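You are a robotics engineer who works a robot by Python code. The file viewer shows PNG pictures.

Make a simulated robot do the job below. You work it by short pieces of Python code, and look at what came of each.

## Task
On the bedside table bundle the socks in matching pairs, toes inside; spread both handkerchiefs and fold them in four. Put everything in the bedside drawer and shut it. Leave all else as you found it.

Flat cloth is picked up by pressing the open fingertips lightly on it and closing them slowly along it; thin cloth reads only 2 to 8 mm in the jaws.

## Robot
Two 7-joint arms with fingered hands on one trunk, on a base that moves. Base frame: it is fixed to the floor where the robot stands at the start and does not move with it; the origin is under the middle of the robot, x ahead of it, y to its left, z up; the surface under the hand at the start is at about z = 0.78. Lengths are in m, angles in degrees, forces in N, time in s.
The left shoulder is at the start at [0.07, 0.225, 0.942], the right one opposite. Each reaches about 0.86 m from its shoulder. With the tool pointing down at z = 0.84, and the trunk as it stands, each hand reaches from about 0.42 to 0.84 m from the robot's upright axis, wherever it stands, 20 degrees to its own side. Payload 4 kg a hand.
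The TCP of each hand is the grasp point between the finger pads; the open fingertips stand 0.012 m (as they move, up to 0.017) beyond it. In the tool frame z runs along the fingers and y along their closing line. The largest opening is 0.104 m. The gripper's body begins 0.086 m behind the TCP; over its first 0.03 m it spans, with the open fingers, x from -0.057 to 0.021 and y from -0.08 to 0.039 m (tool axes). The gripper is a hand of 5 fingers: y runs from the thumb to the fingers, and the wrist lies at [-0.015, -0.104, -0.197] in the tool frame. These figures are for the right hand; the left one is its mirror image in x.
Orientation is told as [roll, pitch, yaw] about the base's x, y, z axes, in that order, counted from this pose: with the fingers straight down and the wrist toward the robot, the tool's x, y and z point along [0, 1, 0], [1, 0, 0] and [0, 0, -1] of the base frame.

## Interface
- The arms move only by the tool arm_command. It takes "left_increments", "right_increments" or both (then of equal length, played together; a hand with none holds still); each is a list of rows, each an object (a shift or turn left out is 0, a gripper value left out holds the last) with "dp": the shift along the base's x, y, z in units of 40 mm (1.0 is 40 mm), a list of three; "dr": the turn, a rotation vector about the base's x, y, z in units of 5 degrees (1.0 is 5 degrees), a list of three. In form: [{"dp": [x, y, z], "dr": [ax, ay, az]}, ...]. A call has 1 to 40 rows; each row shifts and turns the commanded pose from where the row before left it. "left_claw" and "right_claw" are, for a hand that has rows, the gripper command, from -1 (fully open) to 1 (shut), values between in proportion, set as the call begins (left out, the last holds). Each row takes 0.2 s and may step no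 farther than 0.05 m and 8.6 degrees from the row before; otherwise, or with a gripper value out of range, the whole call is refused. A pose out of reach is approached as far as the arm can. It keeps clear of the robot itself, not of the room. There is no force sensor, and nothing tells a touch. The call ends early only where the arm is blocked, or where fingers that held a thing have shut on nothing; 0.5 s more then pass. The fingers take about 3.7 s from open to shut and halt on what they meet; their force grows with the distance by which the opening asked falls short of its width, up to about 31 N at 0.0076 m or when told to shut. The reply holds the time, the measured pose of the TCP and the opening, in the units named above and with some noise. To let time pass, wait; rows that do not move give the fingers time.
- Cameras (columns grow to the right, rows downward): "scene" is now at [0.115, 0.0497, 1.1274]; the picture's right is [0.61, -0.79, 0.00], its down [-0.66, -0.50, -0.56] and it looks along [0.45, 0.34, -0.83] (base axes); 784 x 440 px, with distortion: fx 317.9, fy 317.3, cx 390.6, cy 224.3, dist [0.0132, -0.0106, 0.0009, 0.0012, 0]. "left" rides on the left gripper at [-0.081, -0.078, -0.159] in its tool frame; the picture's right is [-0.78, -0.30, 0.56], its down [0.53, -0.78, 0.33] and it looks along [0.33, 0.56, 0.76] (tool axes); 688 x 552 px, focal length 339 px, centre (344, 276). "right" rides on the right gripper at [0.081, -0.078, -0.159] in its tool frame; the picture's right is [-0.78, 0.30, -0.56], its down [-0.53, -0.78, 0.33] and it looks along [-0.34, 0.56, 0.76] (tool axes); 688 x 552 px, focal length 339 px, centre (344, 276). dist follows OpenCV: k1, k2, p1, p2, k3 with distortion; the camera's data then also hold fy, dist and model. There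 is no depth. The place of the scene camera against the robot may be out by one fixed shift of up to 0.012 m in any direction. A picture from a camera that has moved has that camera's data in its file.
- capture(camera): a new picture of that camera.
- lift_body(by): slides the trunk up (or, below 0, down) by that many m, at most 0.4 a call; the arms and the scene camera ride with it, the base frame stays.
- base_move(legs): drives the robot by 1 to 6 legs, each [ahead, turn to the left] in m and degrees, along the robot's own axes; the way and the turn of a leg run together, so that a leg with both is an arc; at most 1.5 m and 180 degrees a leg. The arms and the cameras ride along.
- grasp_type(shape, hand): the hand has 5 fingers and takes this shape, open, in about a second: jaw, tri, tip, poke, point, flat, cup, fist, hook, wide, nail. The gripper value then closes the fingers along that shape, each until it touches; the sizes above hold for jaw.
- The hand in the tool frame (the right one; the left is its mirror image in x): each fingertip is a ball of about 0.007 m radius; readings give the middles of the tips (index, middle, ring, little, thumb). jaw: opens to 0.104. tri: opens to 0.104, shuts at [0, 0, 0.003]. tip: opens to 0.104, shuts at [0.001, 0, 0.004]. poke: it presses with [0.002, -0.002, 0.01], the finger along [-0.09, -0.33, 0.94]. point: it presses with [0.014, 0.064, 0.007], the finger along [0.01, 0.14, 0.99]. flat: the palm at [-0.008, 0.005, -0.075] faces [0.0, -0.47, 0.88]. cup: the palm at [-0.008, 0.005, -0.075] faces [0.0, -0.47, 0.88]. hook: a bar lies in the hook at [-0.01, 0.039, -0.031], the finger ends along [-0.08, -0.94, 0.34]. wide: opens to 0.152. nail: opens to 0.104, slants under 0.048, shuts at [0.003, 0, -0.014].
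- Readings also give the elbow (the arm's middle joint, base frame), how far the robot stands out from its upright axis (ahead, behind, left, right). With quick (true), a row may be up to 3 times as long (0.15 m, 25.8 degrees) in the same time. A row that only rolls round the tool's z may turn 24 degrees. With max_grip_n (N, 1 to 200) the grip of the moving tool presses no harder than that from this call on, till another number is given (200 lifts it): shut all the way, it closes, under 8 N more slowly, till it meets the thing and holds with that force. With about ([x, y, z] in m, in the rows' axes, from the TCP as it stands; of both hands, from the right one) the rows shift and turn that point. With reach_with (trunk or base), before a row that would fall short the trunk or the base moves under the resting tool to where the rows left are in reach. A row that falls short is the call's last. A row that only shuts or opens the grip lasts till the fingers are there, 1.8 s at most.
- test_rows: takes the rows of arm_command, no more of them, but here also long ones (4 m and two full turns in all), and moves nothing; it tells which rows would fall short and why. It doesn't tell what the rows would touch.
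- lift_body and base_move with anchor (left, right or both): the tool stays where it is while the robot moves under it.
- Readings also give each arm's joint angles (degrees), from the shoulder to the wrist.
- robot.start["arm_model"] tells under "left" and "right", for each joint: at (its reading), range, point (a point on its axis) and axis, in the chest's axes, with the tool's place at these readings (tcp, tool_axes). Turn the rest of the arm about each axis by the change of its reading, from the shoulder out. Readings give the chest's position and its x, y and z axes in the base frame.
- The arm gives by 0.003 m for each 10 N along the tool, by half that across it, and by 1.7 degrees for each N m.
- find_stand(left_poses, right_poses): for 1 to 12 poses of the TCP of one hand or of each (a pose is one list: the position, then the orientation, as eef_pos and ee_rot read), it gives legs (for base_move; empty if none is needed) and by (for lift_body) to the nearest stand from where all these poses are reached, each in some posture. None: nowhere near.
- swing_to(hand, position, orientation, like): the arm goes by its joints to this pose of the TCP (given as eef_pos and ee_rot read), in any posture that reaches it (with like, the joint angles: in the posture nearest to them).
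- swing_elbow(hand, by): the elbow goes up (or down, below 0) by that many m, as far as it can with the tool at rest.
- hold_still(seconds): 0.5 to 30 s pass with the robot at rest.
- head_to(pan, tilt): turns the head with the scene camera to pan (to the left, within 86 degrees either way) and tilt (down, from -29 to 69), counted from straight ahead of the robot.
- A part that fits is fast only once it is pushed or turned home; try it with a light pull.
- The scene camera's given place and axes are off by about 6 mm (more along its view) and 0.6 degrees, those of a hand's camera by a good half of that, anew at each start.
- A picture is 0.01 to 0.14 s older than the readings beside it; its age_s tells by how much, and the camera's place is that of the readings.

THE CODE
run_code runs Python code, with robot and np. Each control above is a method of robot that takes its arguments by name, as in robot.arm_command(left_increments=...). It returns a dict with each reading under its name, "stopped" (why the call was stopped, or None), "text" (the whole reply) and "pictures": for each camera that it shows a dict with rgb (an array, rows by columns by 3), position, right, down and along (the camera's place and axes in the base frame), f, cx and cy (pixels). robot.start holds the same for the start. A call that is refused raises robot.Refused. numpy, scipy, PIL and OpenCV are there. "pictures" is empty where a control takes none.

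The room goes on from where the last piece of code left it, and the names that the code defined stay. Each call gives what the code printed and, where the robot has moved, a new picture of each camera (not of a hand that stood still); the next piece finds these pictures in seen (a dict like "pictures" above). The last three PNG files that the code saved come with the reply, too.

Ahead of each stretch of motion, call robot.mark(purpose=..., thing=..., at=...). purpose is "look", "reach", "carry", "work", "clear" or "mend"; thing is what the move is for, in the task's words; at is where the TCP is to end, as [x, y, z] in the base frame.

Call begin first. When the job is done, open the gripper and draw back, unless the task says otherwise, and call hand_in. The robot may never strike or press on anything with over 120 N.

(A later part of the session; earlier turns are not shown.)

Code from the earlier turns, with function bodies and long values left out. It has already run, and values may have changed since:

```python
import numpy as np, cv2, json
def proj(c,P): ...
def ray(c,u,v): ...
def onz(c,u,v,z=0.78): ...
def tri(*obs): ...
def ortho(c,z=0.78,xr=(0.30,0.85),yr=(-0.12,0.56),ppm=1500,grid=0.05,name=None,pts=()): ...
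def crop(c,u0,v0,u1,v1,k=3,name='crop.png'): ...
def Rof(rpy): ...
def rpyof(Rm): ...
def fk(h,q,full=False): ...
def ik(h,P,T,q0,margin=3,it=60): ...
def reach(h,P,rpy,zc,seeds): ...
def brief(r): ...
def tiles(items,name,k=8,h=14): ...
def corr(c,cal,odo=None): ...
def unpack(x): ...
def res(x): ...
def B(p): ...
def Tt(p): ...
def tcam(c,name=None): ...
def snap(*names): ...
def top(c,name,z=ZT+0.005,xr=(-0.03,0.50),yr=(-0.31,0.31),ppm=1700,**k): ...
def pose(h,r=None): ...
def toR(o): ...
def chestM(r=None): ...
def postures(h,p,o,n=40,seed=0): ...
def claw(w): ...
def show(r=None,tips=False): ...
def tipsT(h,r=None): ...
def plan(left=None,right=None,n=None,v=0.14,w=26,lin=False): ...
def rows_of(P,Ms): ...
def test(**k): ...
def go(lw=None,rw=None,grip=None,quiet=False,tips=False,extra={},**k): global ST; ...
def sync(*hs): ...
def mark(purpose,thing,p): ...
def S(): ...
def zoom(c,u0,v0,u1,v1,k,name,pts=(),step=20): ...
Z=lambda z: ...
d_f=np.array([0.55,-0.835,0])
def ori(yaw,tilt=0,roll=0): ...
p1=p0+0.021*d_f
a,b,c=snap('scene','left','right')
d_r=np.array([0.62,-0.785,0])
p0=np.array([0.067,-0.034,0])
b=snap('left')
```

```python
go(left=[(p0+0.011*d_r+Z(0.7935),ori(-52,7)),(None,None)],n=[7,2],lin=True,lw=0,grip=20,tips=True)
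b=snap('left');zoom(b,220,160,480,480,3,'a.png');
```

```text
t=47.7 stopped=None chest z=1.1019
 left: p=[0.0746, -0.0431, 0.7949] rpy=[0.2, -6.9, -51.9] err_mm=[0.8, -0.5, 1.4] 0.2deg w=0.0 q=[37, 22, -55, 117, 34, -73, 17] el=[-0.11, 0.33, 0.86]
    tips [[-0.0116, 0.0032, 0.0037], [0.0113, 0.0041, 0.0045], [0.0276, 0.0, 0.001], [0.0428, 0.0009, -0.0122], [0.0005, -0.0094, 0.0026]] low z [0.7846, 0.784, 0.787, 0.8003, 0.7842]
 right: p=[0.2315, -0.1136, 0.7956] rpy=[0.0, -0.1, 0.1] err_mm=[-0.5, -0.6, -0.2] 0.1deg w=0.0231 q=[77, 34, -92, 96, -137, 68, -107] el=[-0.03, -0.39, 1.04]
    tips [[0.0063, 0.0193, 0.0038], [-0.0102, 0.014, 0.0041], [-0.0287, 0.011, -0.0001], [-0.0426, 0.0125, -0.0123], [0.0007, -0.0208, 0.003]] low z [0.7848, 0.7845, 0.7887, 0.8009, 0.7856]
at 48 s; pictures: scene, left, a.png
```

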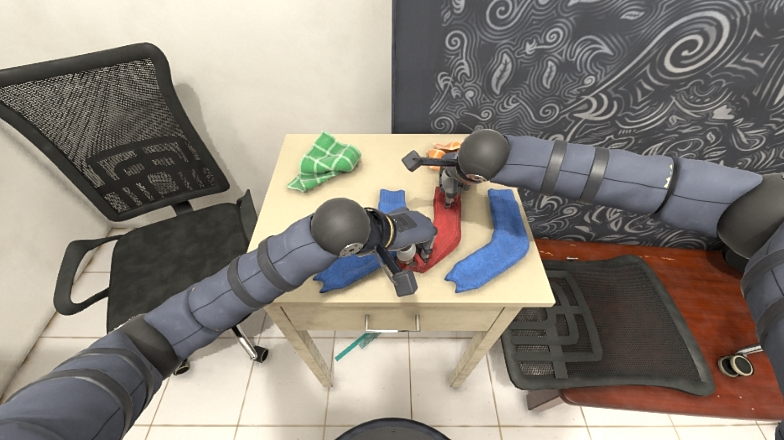

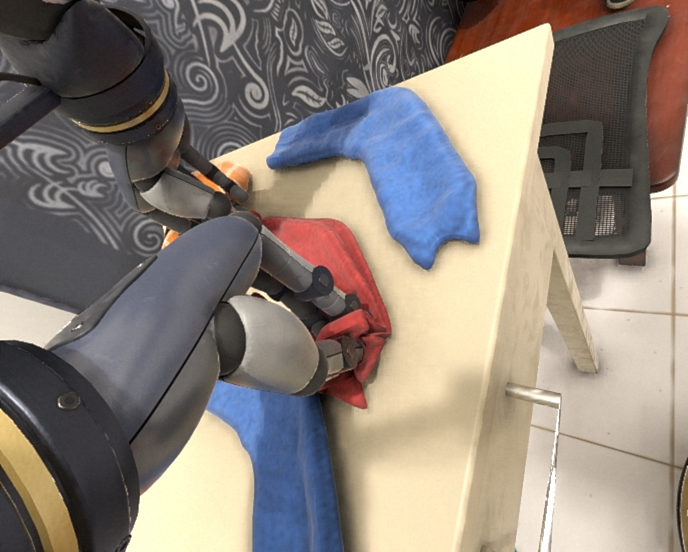

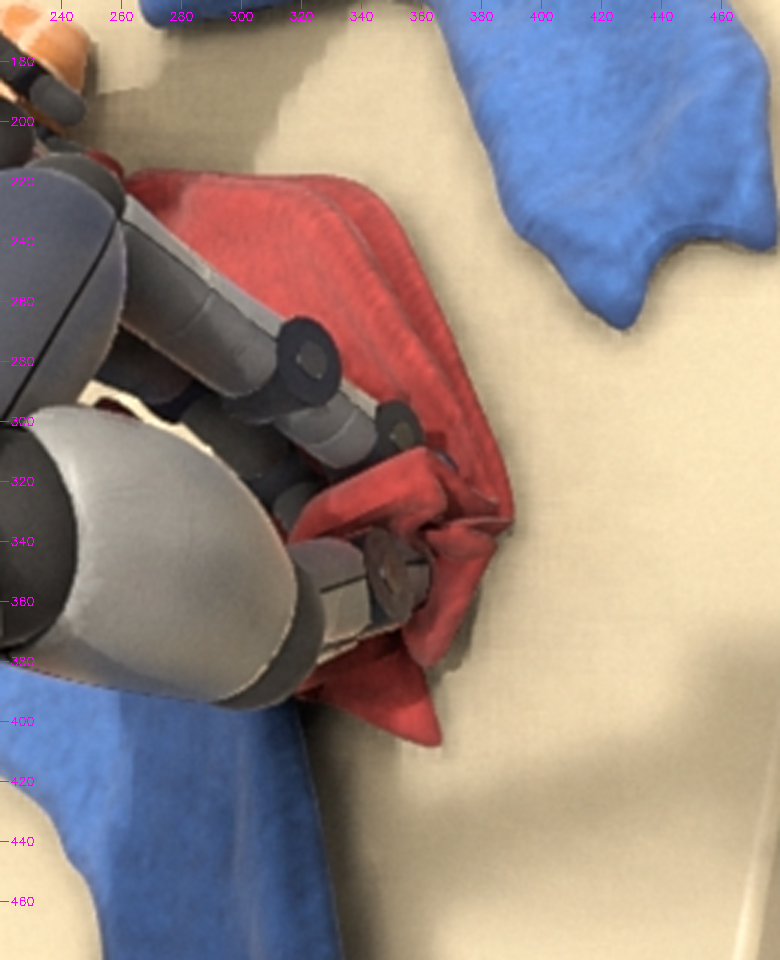

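```python
mark('work','fold the red toes in',[0.143,-0.112,0.81])
go(left=[([0.078,-0.047,0.818],ori(-52,5)),([0.092,-0.064,0.838],ori(-50,2))],right=[([0.229,-0.116,0.83],None),([0.25,-0.20,0.875],ori(-15))],n=[4,5],rw=0.028,tips=True)
a,b,c=snap('scene','left','right');zoom(b,220,160,480,480,3,'a.png');zoom(a,330,150,520,320,5,'b.png');
```

```text
t=50.0 stopped=None chest z=1.1019
 left: p=[0.0922, -0.0647, 0.8374] rpy=[0.2, -2.3, -50.2] err_mm=[0.2, -0.7, -0.6] 0.4deg w=0.0 q=[45, 14, -54, 112, 38, -84, 20] el=[-0.06, 0.29, 0.88]
    tips [[-0.0097, 0.0043, 0.0053], [0.0115, 0.0049, 0.0046], [0.0276, 0.0, 0.001], [0.0428, 0.0009, -0.0122], [0.002, -0.0091, 0.0028]] low z [0.8252, 0.826, 0.8295, 0.8428, 0.8272]
 right: p=[0.2504, -0.2011, 0.8745] rpy=[0.3, -0.1, -15.0] err_mm=[0.4, -1.1, -0.5] 0.3deg w=0.029 q=[84, 42, -88, 98, -130, 77, -105] el=[-0.05, -0.43, 1.08]
    tips [[0.0059, 0.0219, 0.0039], [-0.0104, 0.0216, 0.0038], [-0.0275, 0.0209, 0.0005], [-0.0432, 0.0232, -0.0122], [-0.0007, -0.0227, 0.0022]] low z [0.8637, 0.8637, 0.8669, 0.8795, 0.8653]
at 50 s; pictures: scene, right, left, a.png, b.png
```

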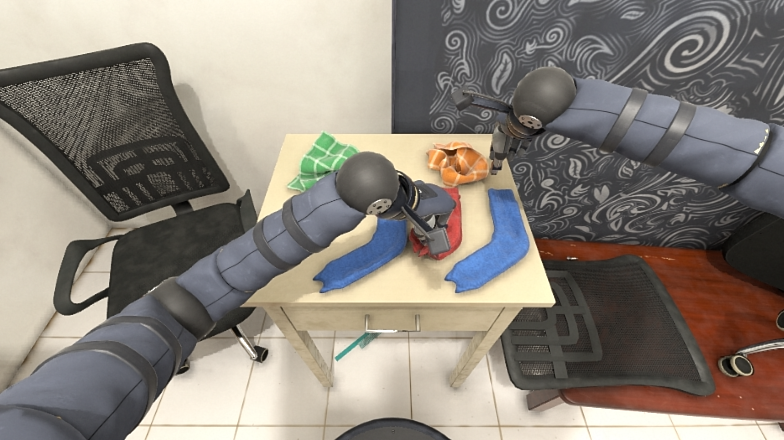

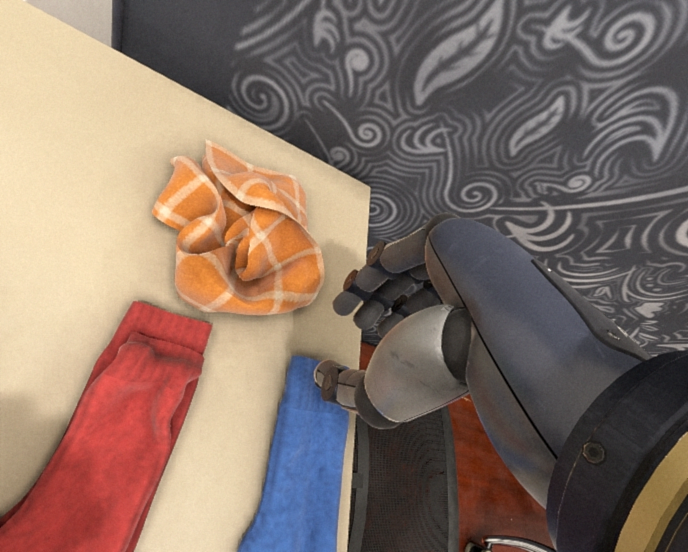

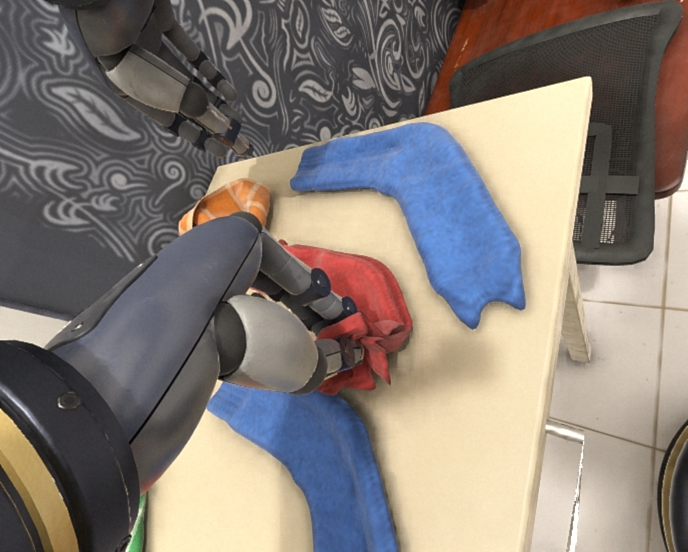

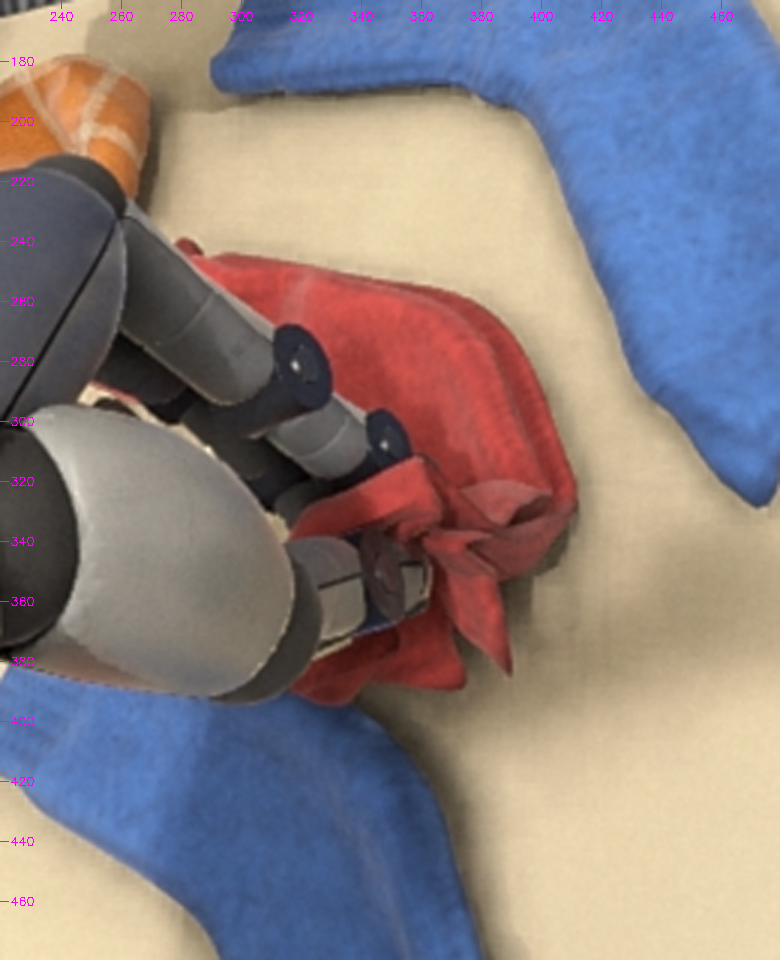

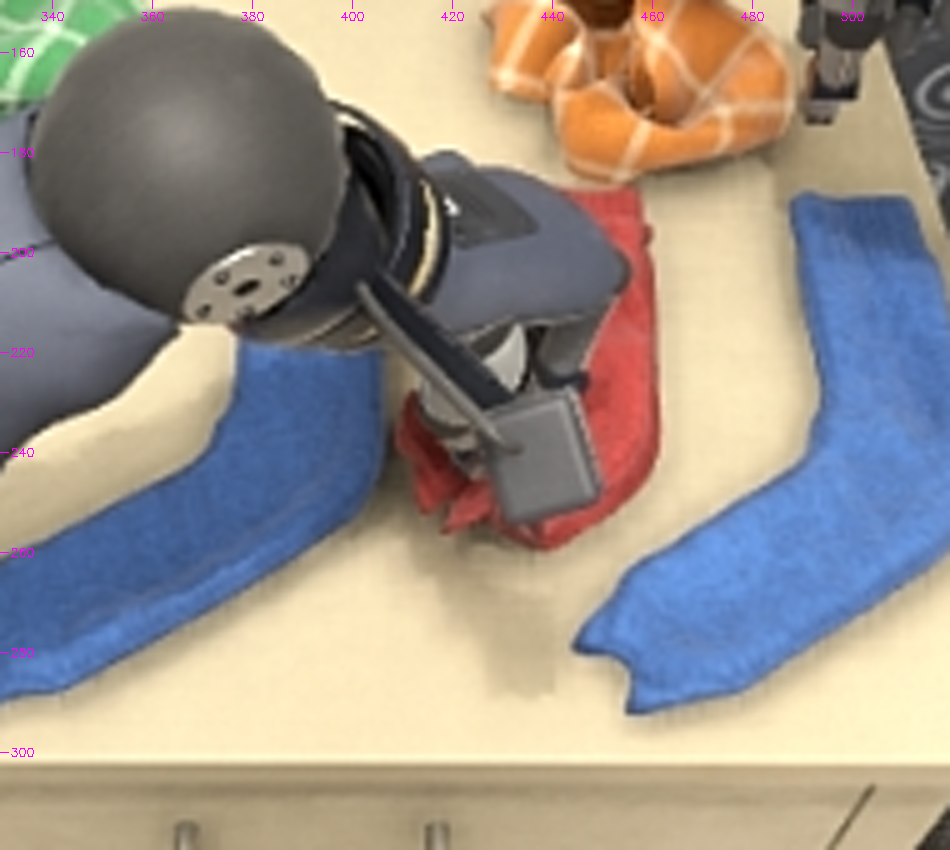

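```python
go(left=[([0.122,-0.092,0.834],ori(-44,0)),([0.146,-0.109,0.815],ori(-38,0)),([0.148,-0.110,0.806],None)],n=[3,3,2],tips=True)
a,b,c=snap('scene','left','right');zoom(b,220,160,480,480,3,'a.png');zoom(c,0,250,330,552,3,'b.png');
```

```text
t=51.8 stopped=None chest z=1.102
 left: p=[0.1483, -0.1108, 0.8062] rpy=[0.1, 0.1, -38.2] err_mm=[0.3, -0.8, 0.2] 0.3deg w=0.0 q=[48, 4, -57, 94, 28, -81, 27] el=[-0.05, 0.23, 0.89]
    tips [[-0.0088, 0.0036, 0.0039], [0.0115, 0.0049, 0.0046], [0.0276, 0.0, 0.001], [0.0428, 0.0009, -0.0122], [0.002, -0.0091, 0.0028]] low z [0.7953, 0.7946, 0.7982, 0.8115, 0.7964]
 right: p=[0.2502, -0.2008, 0.8744] rpy=[0.3, -0.1, -14.9] err_mm=[0.2, -0.8, -0.6] 0.3deg w=0.029 q=[84, 42, -88, 98, -130, 77, -105] el=[-0.05, -0.43, 1.08]
    tips [[0.0059, 0.0219, 0.0039], [-0.0104, 0.0216, 0.0038], [-0.0275, 0.0209, 0.0005], [-0.0432, 0.0232, -0.0122], [-0.0007, -0.0227, 0.0022]] low z [0.8636, 0.8636, 0.8668, 0.8794, 0.8652]
at 52 s; pictures: scene, left, a.png, b.png
```

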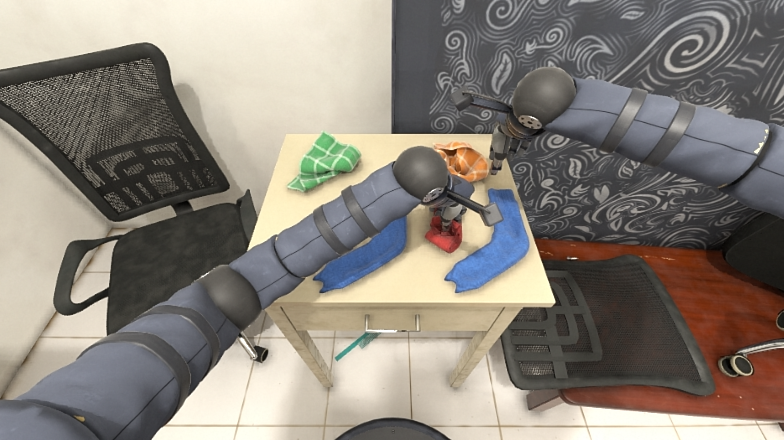

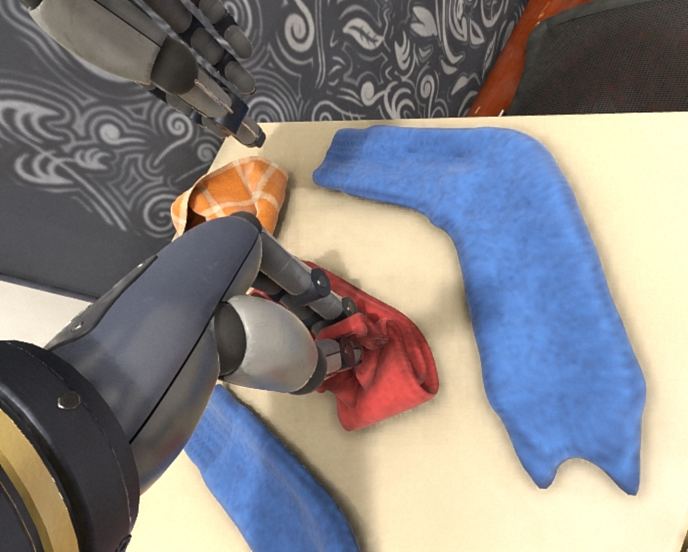

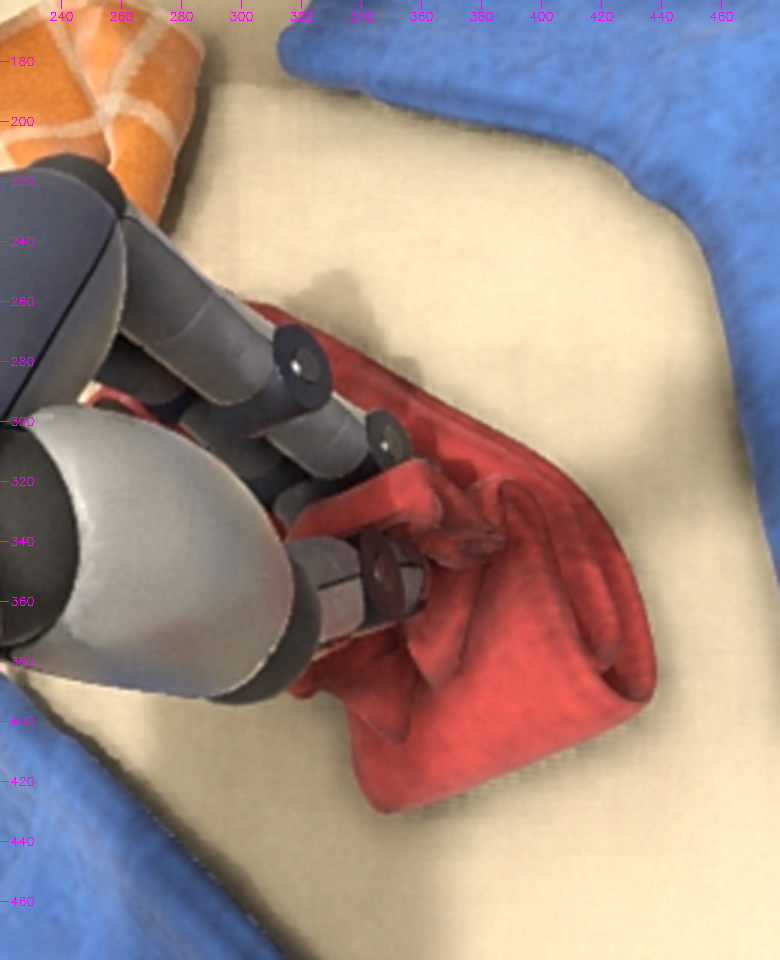

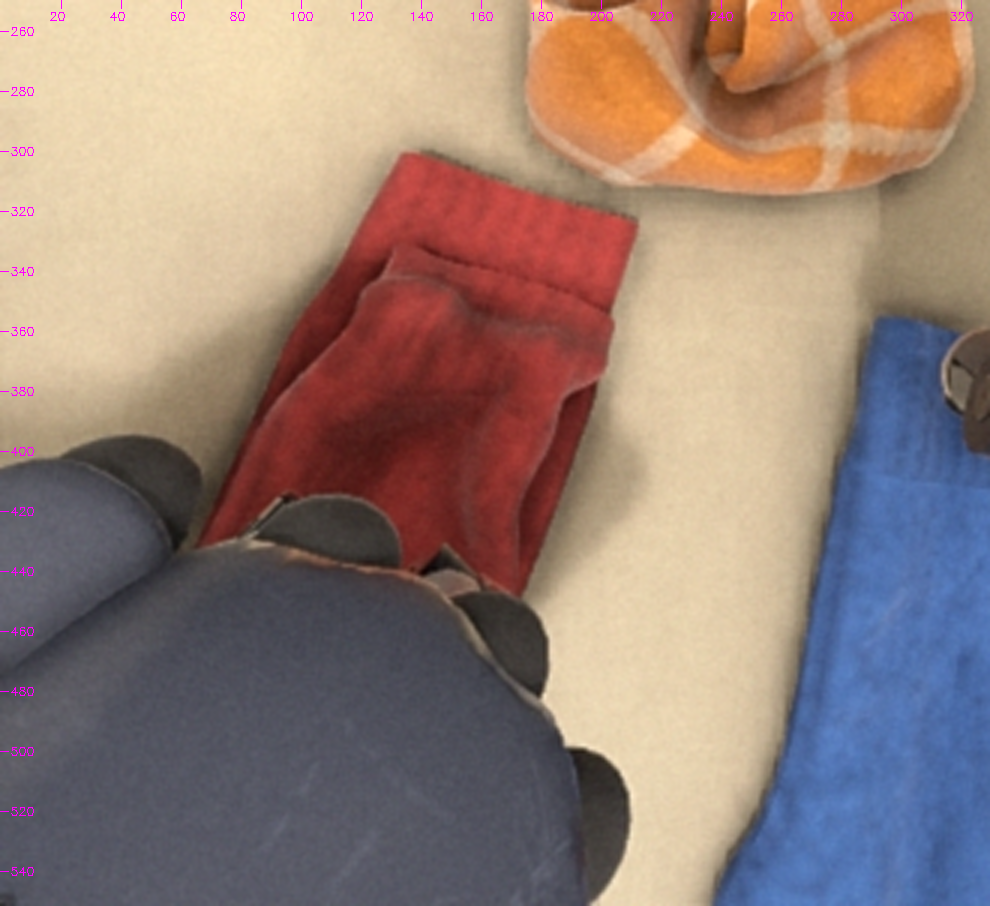

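```python
mark('clear','red toes folded in',[0.10,0.06,0.88])
go(left=[([0.149,-0.111,0.803],None),([0.150,-0.112,0.805],None)],n=[2,4],lw=0.03,grip=200,tips=True)
go(left=[([0.152,-0.112,0.84],None),([0.10,0.05,0.885],ori(-50))],n=[4,8],tips=True)
a,b,c=snap('scene','left','right');zoom(b,200,100,480,400,3,'a.png');zoom(c,0,250,330,552,3,'b.png');top(a,'c.png',z=0.79,xr=(0.0,0.32),yr=(-0.29,0.08),ppm=2500,grid=0.02);
```

```text
t=53.8 stopped=None chest z=1.1019
 left: p=[0.1499, -0.1132, 0.8045] rpy=[0.1, 0.0, -38.2] err_mm=[-0.1, -1.2, -0.5] 0.3deg w=0.0206 q=[48, 3, -57, 93, 28, -81, 26] el=[-0.05, 0.22, 0.89]
    tips [[-0.0063, 0.0143, 0.0016], [0.0108, 0.0151, 0.0025], [0.028, 0.0176, 0.0011], [0.0428, 0.0187, -0.0118], [-0.0016, -0.001, -0.0033]] low z [0.7959, 0.795, 0.7964, 0.8094, 0.8008]
 right: p=[0.2503, -0.2008, 0.8743] rpy=[0.3, -0.1, -14.9] err_mm=[0.3, -0.8, -0.7] 0.3deg w=0.029 q=[84, 42, -88, 98, -130, 77, -105] el=[-0.05, -0.43, 1.08]
    tips [[0.0059, 0.0219, 0.0039], [-0.0104, 0.0216, 0.0038], [-0.0275, 0.0209, 0.0005], [-0.0432, 0.0232, -0.0122], [-0.0007, -0.0227, 0.0022]] low z [0.8635, 0.8635, 0.8667, 0.8793, 0.8651]
t=56.6 stopped=None chest z=1.1019
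 left: p=[0.0997, 0.0497, 0.8851] rpy=[0.0, -0.2, -49.7] err_mm=[-0.3, -0.3, 0.1] 0.3deg w=0.0283 q=[46, 28, -40, 120, 53, -90, 13] el=[-0.08, 0.36, 0.9]
    tips [[-0.0063, 0.0224, 0.0035], [0.0115, 0.022, 0.0046], [0.0271, 0.0236, 0.0002], [0.0433, 0.0243, -0.0125], [-0.0001, -0.0231, 0.0029]] low z [0.8747, 0.8736, 0.878, 0.8907, 0.8751]
 right: p=[0.2502, -0.2007, 0.8744] rpy=[0.3, -0.1, -14.9] err_mm=[0.2, -0.7, -0.6] 0.3deg w=0.029 q=[84, 42, -88, 98, -130, 77, -105] el=[-0.05, -0.43, 1.08]
    tips [[0.0059, 0.0219, 0.0039], [-0.0104, 0.0216, 0.0038], [-0.0275, 0.0209, 0.0005], [-0.0432, 0.0232, -0.0122], [-0.0007, -0.0227, 0.0022]] low z [0.8636, 0.8636, 0.8668, 0.8794, 0.8652]
at 57 s; pictures: scene, left, a.png, b.png, c.png
```

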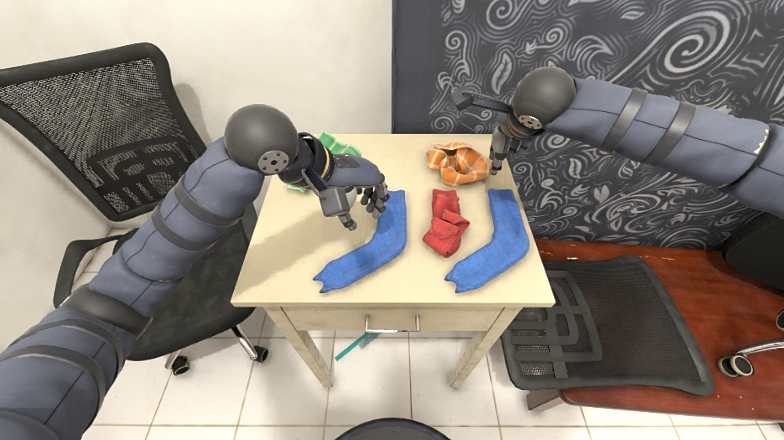

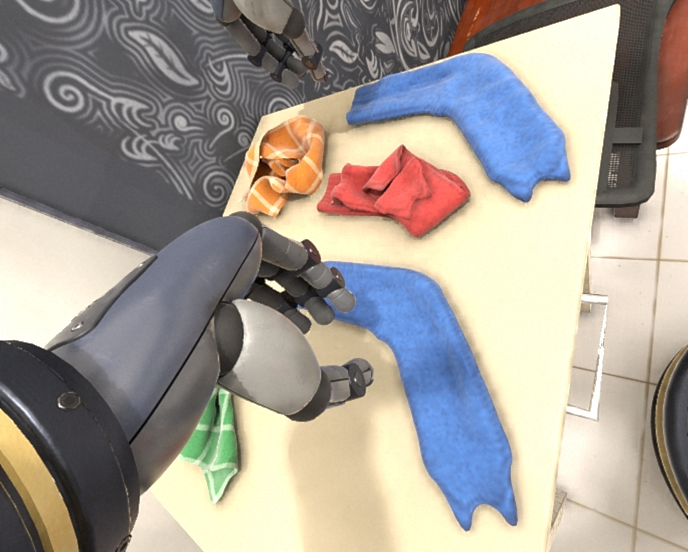

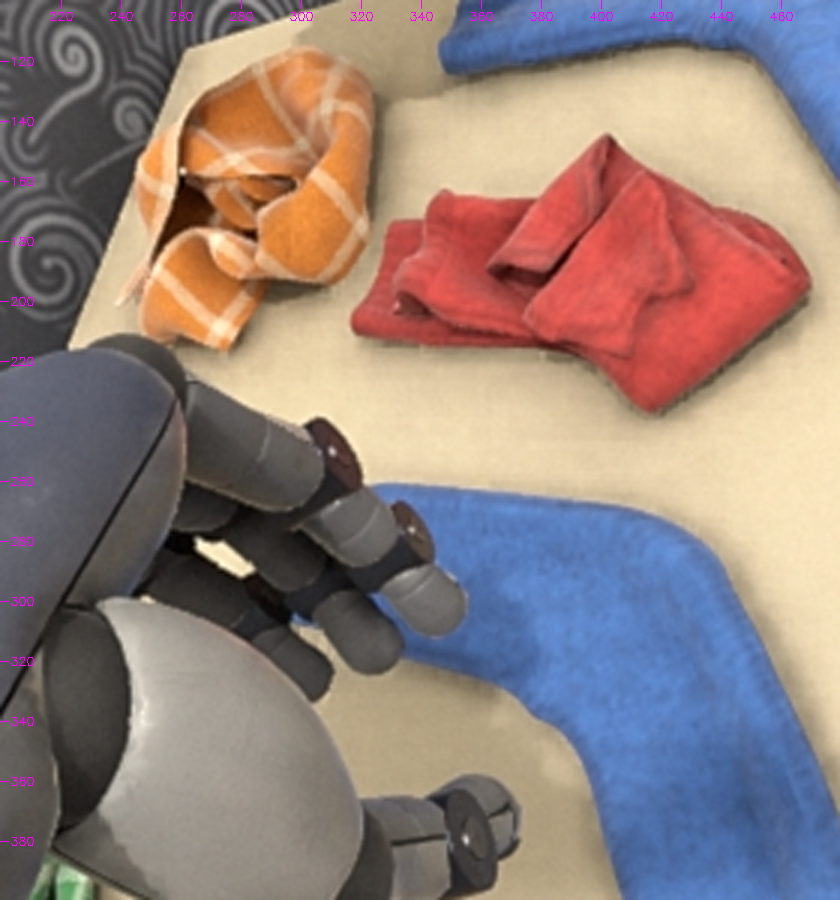

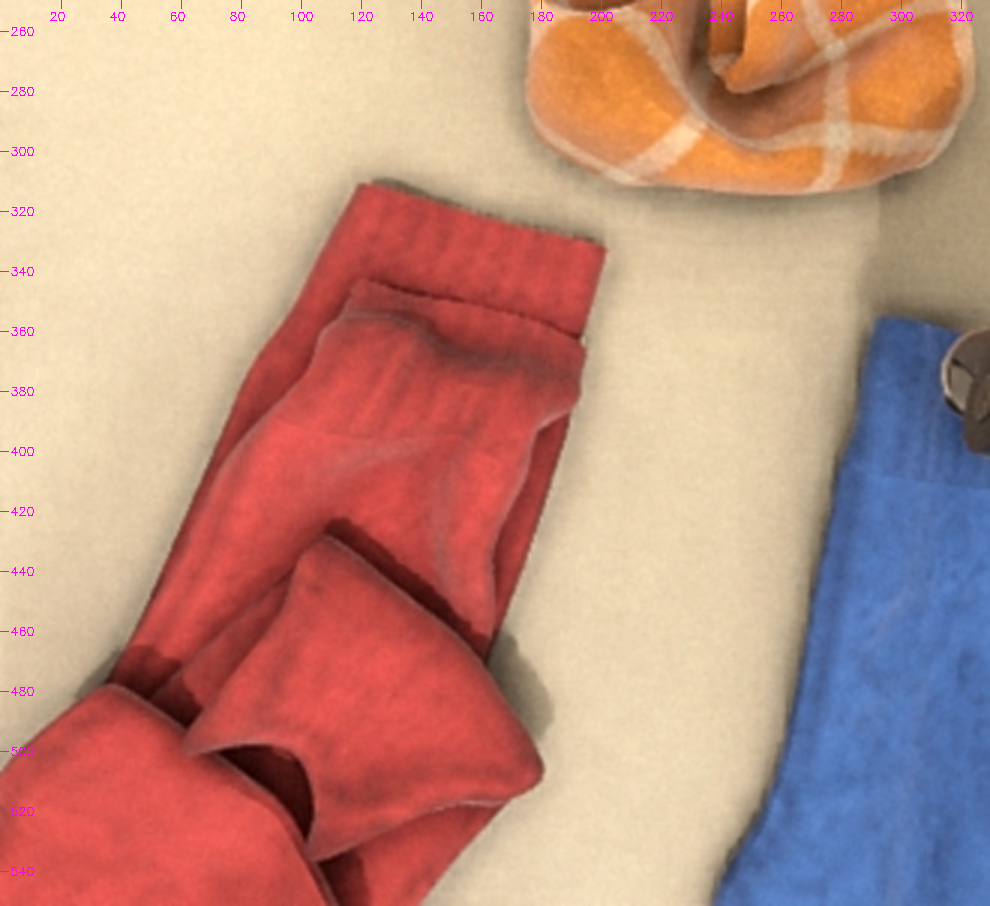

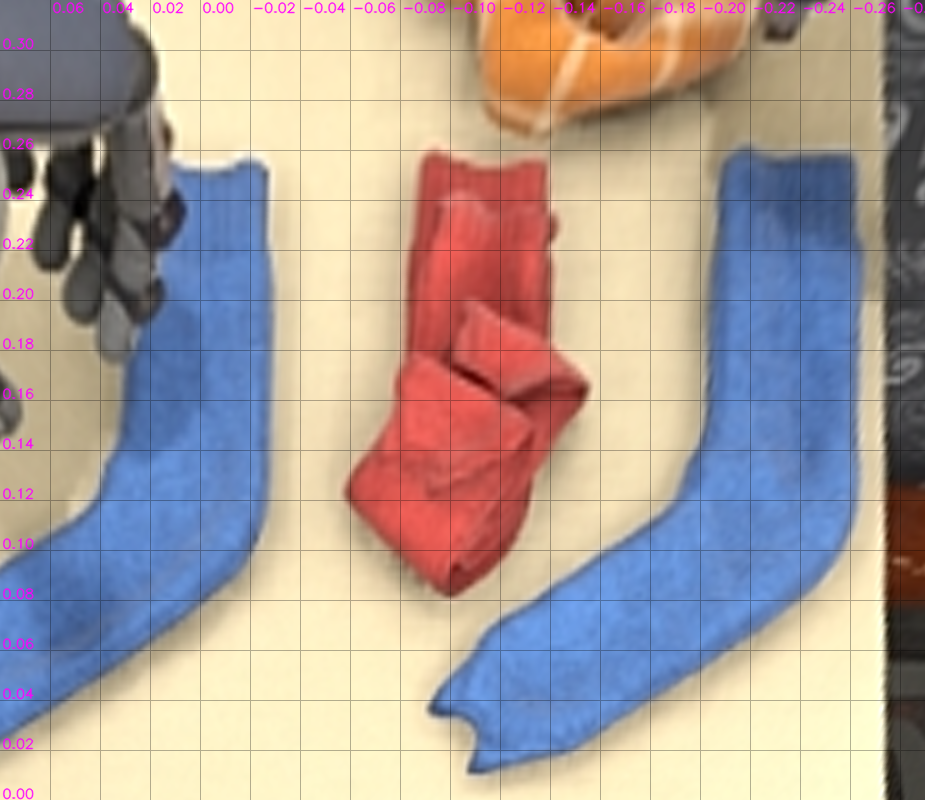

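```python
a,b,c=snap('scene','left','right')
print('low cuff',tri((c,120,311),(b,317,208)),tri((c,201,332),(b,329,174)))
print('top cuff',tri((c,194,366),(b,347,164)),onz(c,120,344,0.789))
print('toe loop',tri((c,109,428),(b,363,188)),tri((c,180,507),(b,402,145)))
print('lower toe horns',tri((b,409,218),(a,440.5,232)),onz(b,409,218,0.80),onz(b,429,193,0.80))
print('fold',onz(b,416,236,0.787),onz(b,469,195,0.787))
ortho(c,z=0.785,xr=(0.13,0.32),yr=(-0.2,-0.03),ppm=4500,grid=0.02,name='a.png');
```

```text
low cuff (array([ 0.25831979, -0.08982039,  0.79050637]), [0.0009, 0.0009]) (array([ 0.25859848, -0.13790136,  0.78787464]), [0.0006, 0.0006])
top cuff (array([ 0.23261803, -0.14183204,  0.79265683]), [0.0032, 0.0032]) [ 0.2399295  -0.09558026  0.789     ]
toe loop (array([ 0.19384522, -0.10644004,  0.79777842]), [0.0012, 0.0012]) (array([ 0.15921225, -0.15182407,  0.79946027]), [0.0007, 0.0007])
lower toe horns (array([ 0.16614618, -0.10163032,  0.74698288]), [0.0047, 0.0047]) [ 0.12944678 -0.07086229  0.8       ] [ 0.11618875 -0.09522187  0.8       ]
fold [ 0.12531829 -0.0593703   0.787     ] [ 0.08542495 -0.09890827  0.787     ]
at 57 s; pictures: a.png
```

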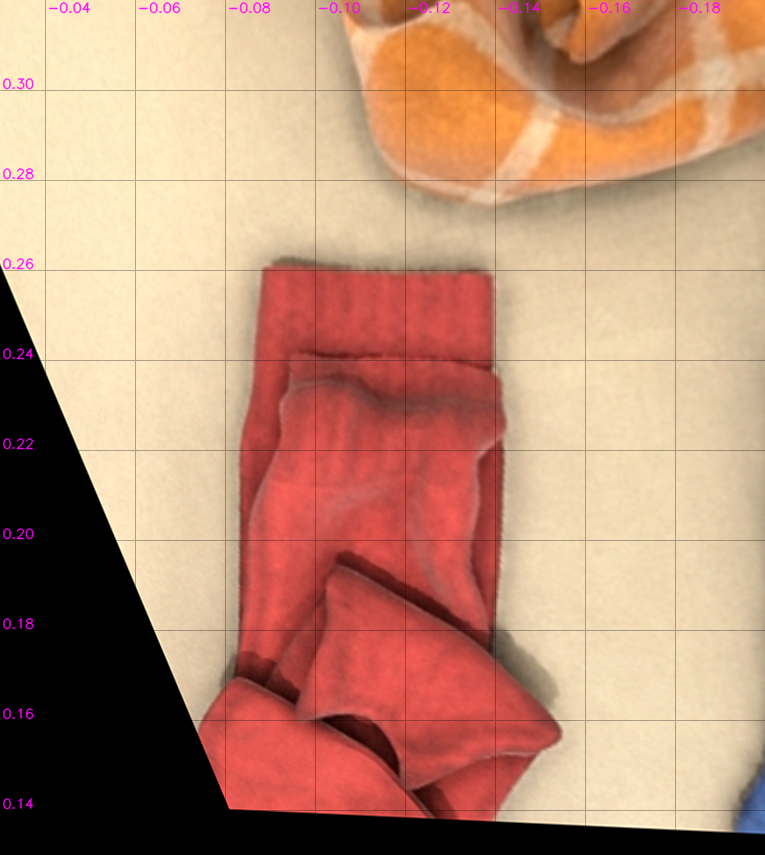

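```python
mark('reach','cuffs of the red socks',[0.2335,-0.111,0.793])
go(right=[([0.236,-0.125,0.835],ori(-3,-2)),([0.2335,-0.111,0.808],ori(0,-2.5)),([0.2335,-0.111,0.7932],None)],n=[5,3,3],rw=0.021,tips=True)
c=snap('right');zoom(c,220,220,460,480,3,'a.png');
```

```text
t=59.3 stopped=None chest z=1.102
 left: p=[0.0996, 0.0493, 0.8849] rpy=[-0.0, -0.2, -50.2] err_mm=[-0.4, -0.7, -0.1] 0.3deg w=0.0283 q=[46, 28, -40, 120, 53, -90, 12] el=[-0.08, 0.36, 0.9]
    tips [[-0.0063, 0.0224, 0.0035], [0.0115, 0.022, 0.0046], [0.0271, 0.0236, 0.0002], [0.0433, 0.0243, -0.0125], [-0.0001, -0.0231, 0.0029]] low z [0.8745, 0.8734, 0.8778, 0.8905, 0.8749]
 right: p=[0.2335, -0.1117, 0.7953] rpy=[0.2, 2.3, -0.1] err_mm=[0.0, -0.7, 2.1] 0.3deg w=0.0192 q=[78, 32, -92, 94, -134, 68, -109] el=[-0.02, -0.39, 1.04]
    tips [[0.0058, 0.0178, 0.0034], [-0.0108, 0.0168, 0.0029], [-0.0281, 0.0182, 0.0002], [-0.0426, 0.0199, -0.0124], [0.0004, -0.0191, 0.0032]] low z [0.7842, 0.7847, 0.7873, 0.7997, 0.7859]
at 59 s; pictures: scene, right, a.png
```

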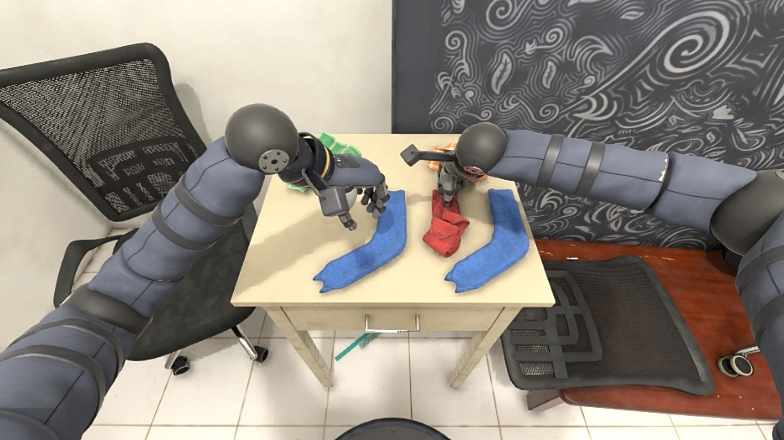

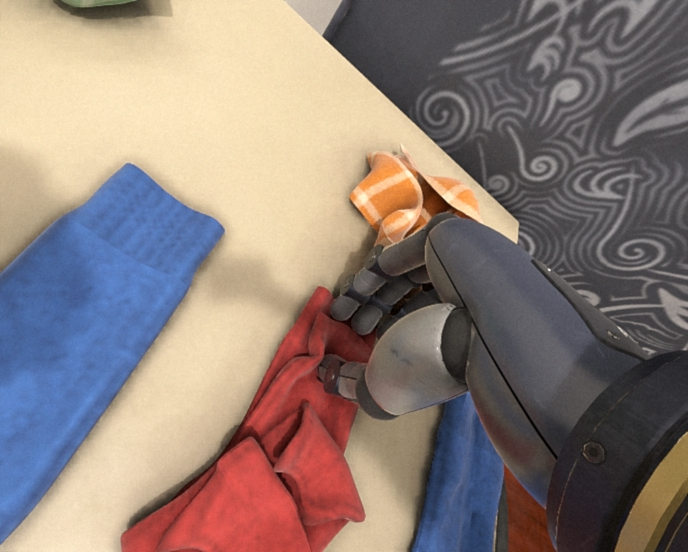

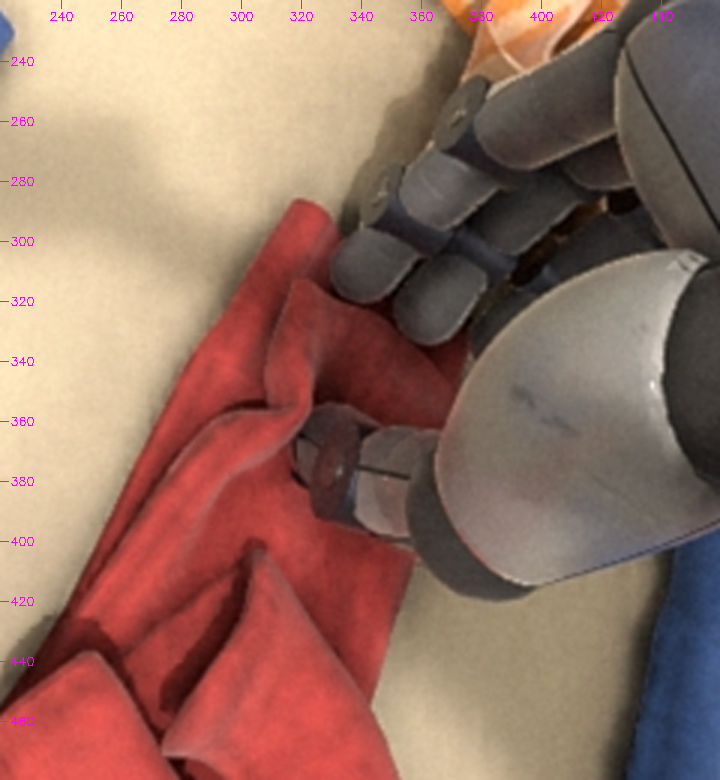

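```python
mark('work','wrap the red cuffs over the toes',[0.112,-0.083,0.82])
go(right=[([0.2335,-0.111,0.7925],ori(0,-5.5))],n=2,tips=True)
go(right=[([0.229,-0.111,0.793],ori(0,-7)),(None,None)],n=[4,2],lin=True,rw=0,grip=20,tips=True)
c=snap('right');zoom(c,220,220,460,480,3,'a.png');
```

```text
t=60.3 stopped=None chest z=1.1019
 left: p=[0.0995, 0.0494, 0.8849] rpy=[-0.0, -0.2, -50.2] err_mm=[-0.5, -0.6, -0.1] 0.3deg w=0.0283 q=[46, 28, -40, 120, 53, -90, 12] el=[-0.08, 0.36, 0.9]
    tips [[-0.0063, 0.0224, 0.0035], [0.0115, 0.022, 0.0046], [0.0271, 0.0236, 0.0002], [0.0433, 0.0243, -0.0125], [-0.0001, -0.0231, 0.0029]] low z [0.8745, 0.8734, 0.8778, 0.8905, 0.8749]
 right: p=[0.2339, -0.1109, 0.7952] rpy=[0.3, 4.8, -0.1] err_mm=[0.4, 0.1, 2.7] 0.8deg w=0.0213 q=[78, 32, -91, 92, -130, 69, -112] el=[-0.02, -0.39, 1.04]
    tips [[0.0061, 0.0162, 0.0035], [-0.0113, 0.0161, 0.0028], [-0.0274, 0.0152, 0.0004], [-0.0435, 0.0163, -0.0118], [-0.0001, -0.016, 0.0019]] low z [0.7834, 0.784, 0.7864, 0.7984, 0.7876]
t=62.1 stopped=None chest z=1.102
 left: p=[0.0996, 0.0492, 0.8849] rpy=[-0.0, -0.2, -50.2] err_mm=[-0.4, -0.8, -0.1] 0.3deg w=0.0283 q=[46, 28, -40, 120, 53, -90, 12] el=[-0.08, 0.36, 0.9]
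    tips [[-0.0063, 0.0224, 0.0035], [0.0115, 0.022, 0.0046], [0.0271, 0.0236, 0.0002], [0.0433, 0.0243, -0.0125], [-0.0001, -0.0231, 0.0029]] low z [0.8745, 0.8734, 0.8778, 0.8905, 0.8749]
 right: p=[0.2297, -0.1115, 0.7945] rpy=[0.2, 6.6, -0.0] err_mm=[0.7, -0.5, 1.5] 0.4deg w=0.0066 q=[78, 32, -91, 92, -128, 69, -113] el=[-0.02, -0.38, 1.04]
    tips [[0.0065, 0.0096, 0.0033], [-0.0104, 0.0067, 0.0027], [-0.0281, 0.0058, 0.0008], [-0.0429, 0.0068, -0.0121], [0.0022, -0.0029, 0.0004]] low z [0.7831, 0.784, 0.7859, 0.7986, 0.7874]
at 62 s; pictures: scene, right, a.png
```

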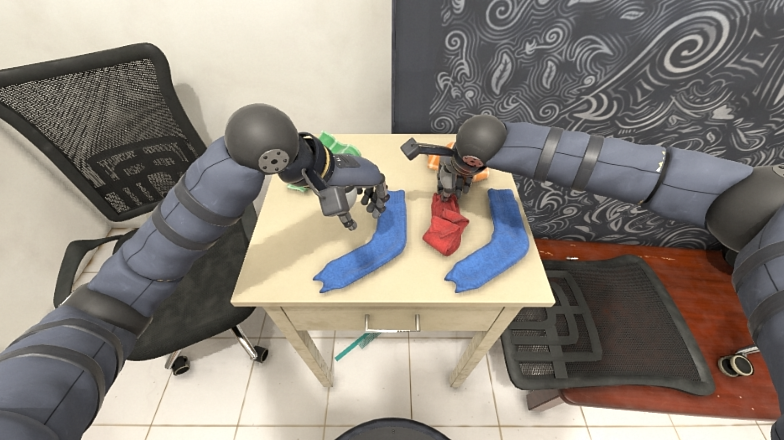

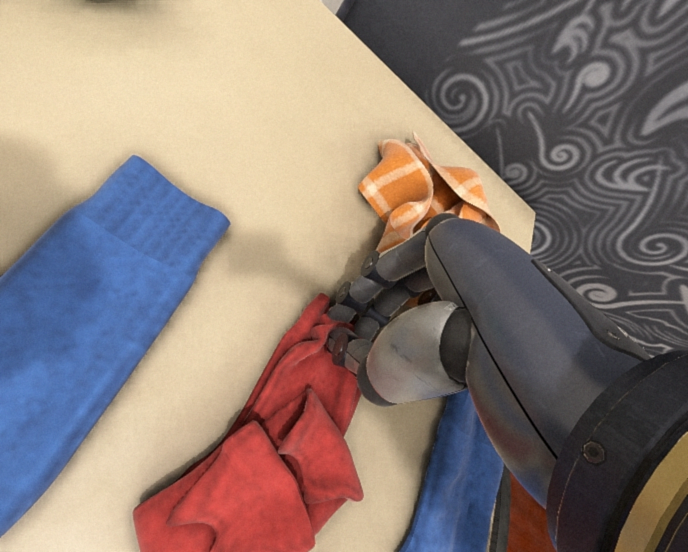

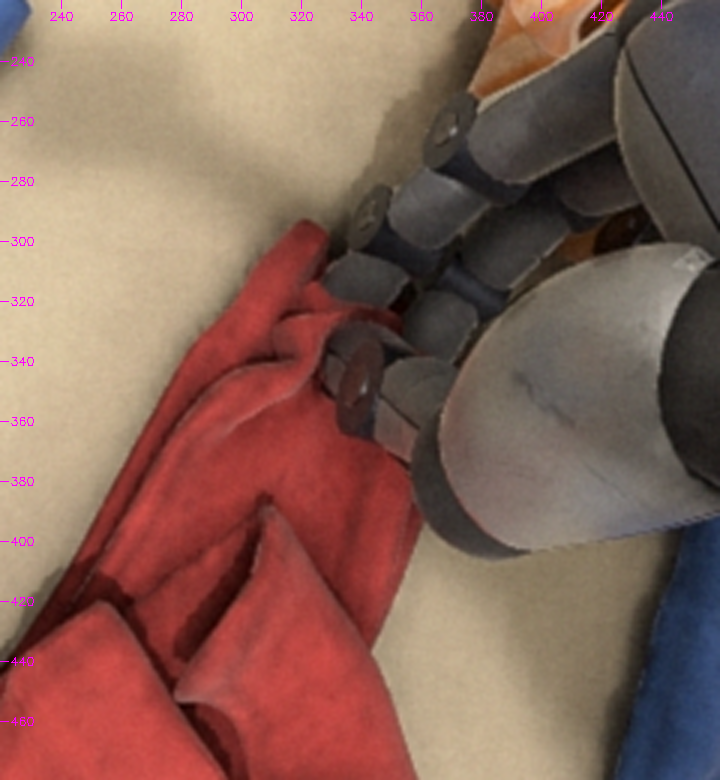

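```python
go(right=[([0.224,-0.111,0.82],ori(0,-4))],n=4,tips=True)
b,c=snap('left','right');zoom(c,220,220,460,480,3,'a.png');zoom(b,260,90,480,270,4,'b.png');
```

```text
t=63.3 stopped=None chest z=1.1019
 left: p=[0.1, 0.0493, 0.8848] rpy=[-0.1, -0.1, -50.2] err_mm=[0.0, -0.7, -0.2] 0.3deg w=0.0283 q=[46, 28, -40, 120, 53, -90, 12] el=[-0.08, 0.36, 0.9]
    tips [[-0.0063, 0.0224, 0.0035], [0.0115, 0.022, 0.0046], [0.0271, 0.0236, 0.0002], [0.0433, 0.0243, -0.0125], [-0.0001, -0.0231, 0.0029]] low z [0.8744, 0.8732, 0.8776, 0.8903, 0.8749]
 right: p=[0.2234, -0.1108, 0.8189] rpy=[0.2, 4.2, -0.0] err_mm=[-0.6, 0.2, -1.1] 0.3deg w=0.0038 q=[80, 33, -90, 96, -130, 72, -110] el=[-0.02, -0.39, 1.05]
    tips [[0.0058, 0.0108, 0.0045], [-0.0117, 0.0061, 0.003], [-0.027, 0.0034, 0.0012], [-0.0433, 0.006, -0.0121], [0.0008, -0.0014, 0.0]] low z [0.8066, 0.8084, 0.8104, 0.8234, 0.812]
at 63 s; pictures: scene, right, a.png, b.png
```

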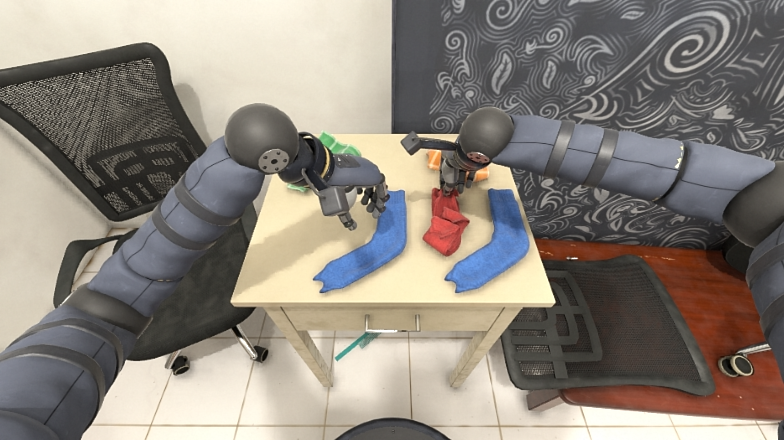

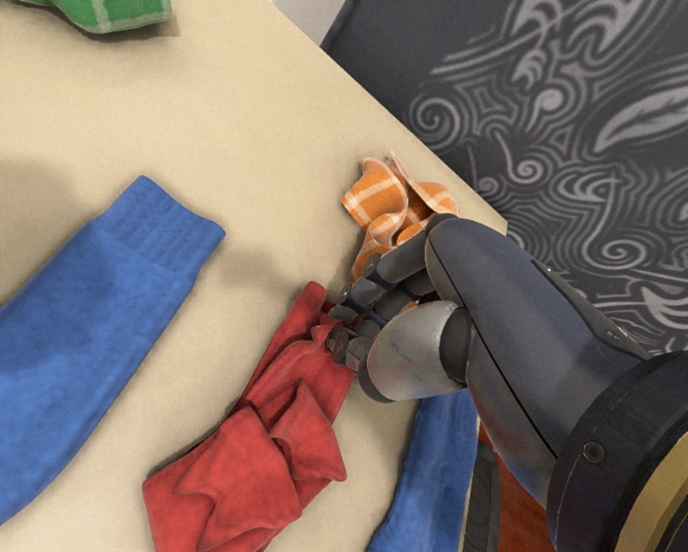

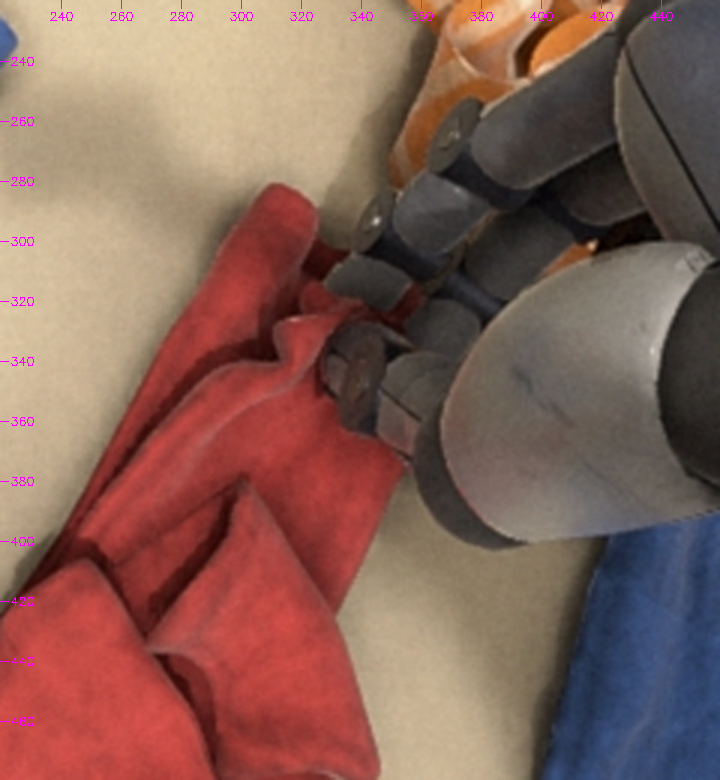

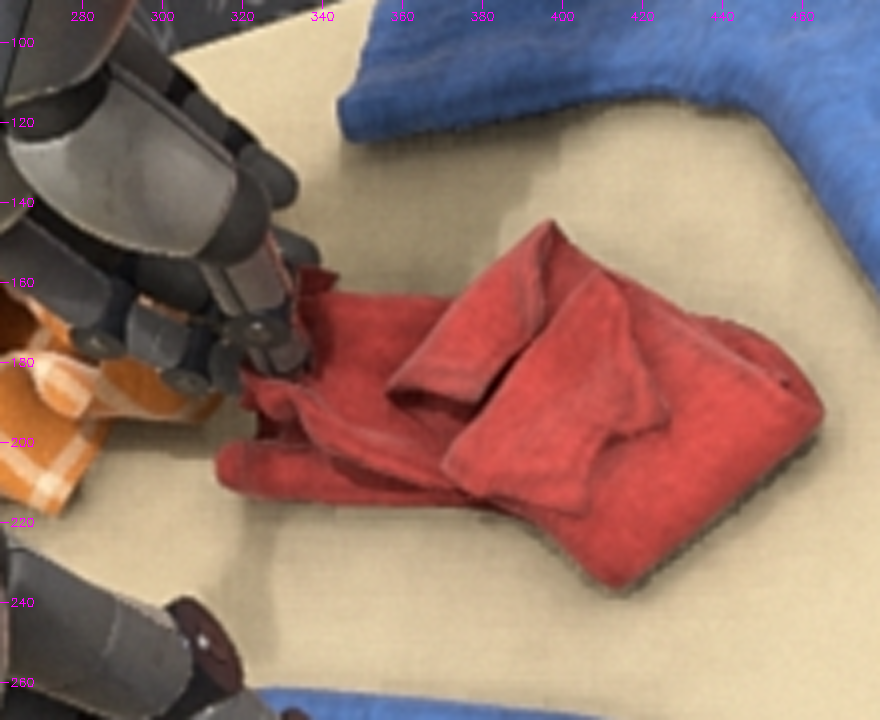

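```python
print(tri((c,312,284),(b,316,205)), proj(c,[0.259,-0.09,0.788]), proj(b,[0.259,-0.09,0.788]))
```

```text
(array([ 0.25097609, -0.08831158,  0.79895903]), [0.0024, 0.0024]) [313.36295408 282.87379882] [315.96601516 210.3450619 ]
at 63 s; pictures: none, as the robot has not moved
```

```python
go(right=[([0.198,-0.109,0.84],ori(-6,0))],n=4,tips=True)
a,b,c=snap('scene','left','right');zoom(c,180,200,460,480,3,'a.png');zoom(b,260,90,480,270,4,'b.png');
```

```text
t=64.5 stopped=None chest z=1.1019
 left: p=[0.1, 0.0492, 0.8847] rpy=[-0.1, -0.1, -50.2] err_mm=[0.0, -0.8, -0.3] 0.3deg w=0.0283 q=[46, 28, -40, 120, 53, -90, 12] el=[-0.08, 0.36, 0.9]
    tips [[-0.0063, 0.0224, 0.0035], [0.0115, 0.022, 0.0046], [0.0271, 0.0236, 0.0002], [0.0433, 0.0243, -0.0125], [-0.0001, -0.0231, 0.0029]] low z [0.8743, 0.8731, 0.8775, 0.8902, 0.8748]
 right: p=[0.1976, -0.1096, 0.8392] rpy=[0.0, 0.1, -5.9] err_mm=[-0.4, -0.6, -0.8] 0.1deg w=0.0038 q=[81, 35, -90, 106, -135, 80, -98] el=[-0.03, -0.4, 1.06]
    tips [[0.0058, 0.0108, 0.0045], [-0.0117, 0.0061, 0.003], [-0.027, 0.0034, 0.0012], [-0.0434, 0.0053, -0.0123], [0.0008, -0.0014, 0.0]] low z [0.8277, 0.8292, 0.831, 0.8445, 0.8322]
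at 65 s; pictures: scene, right, a.png, b.png
```

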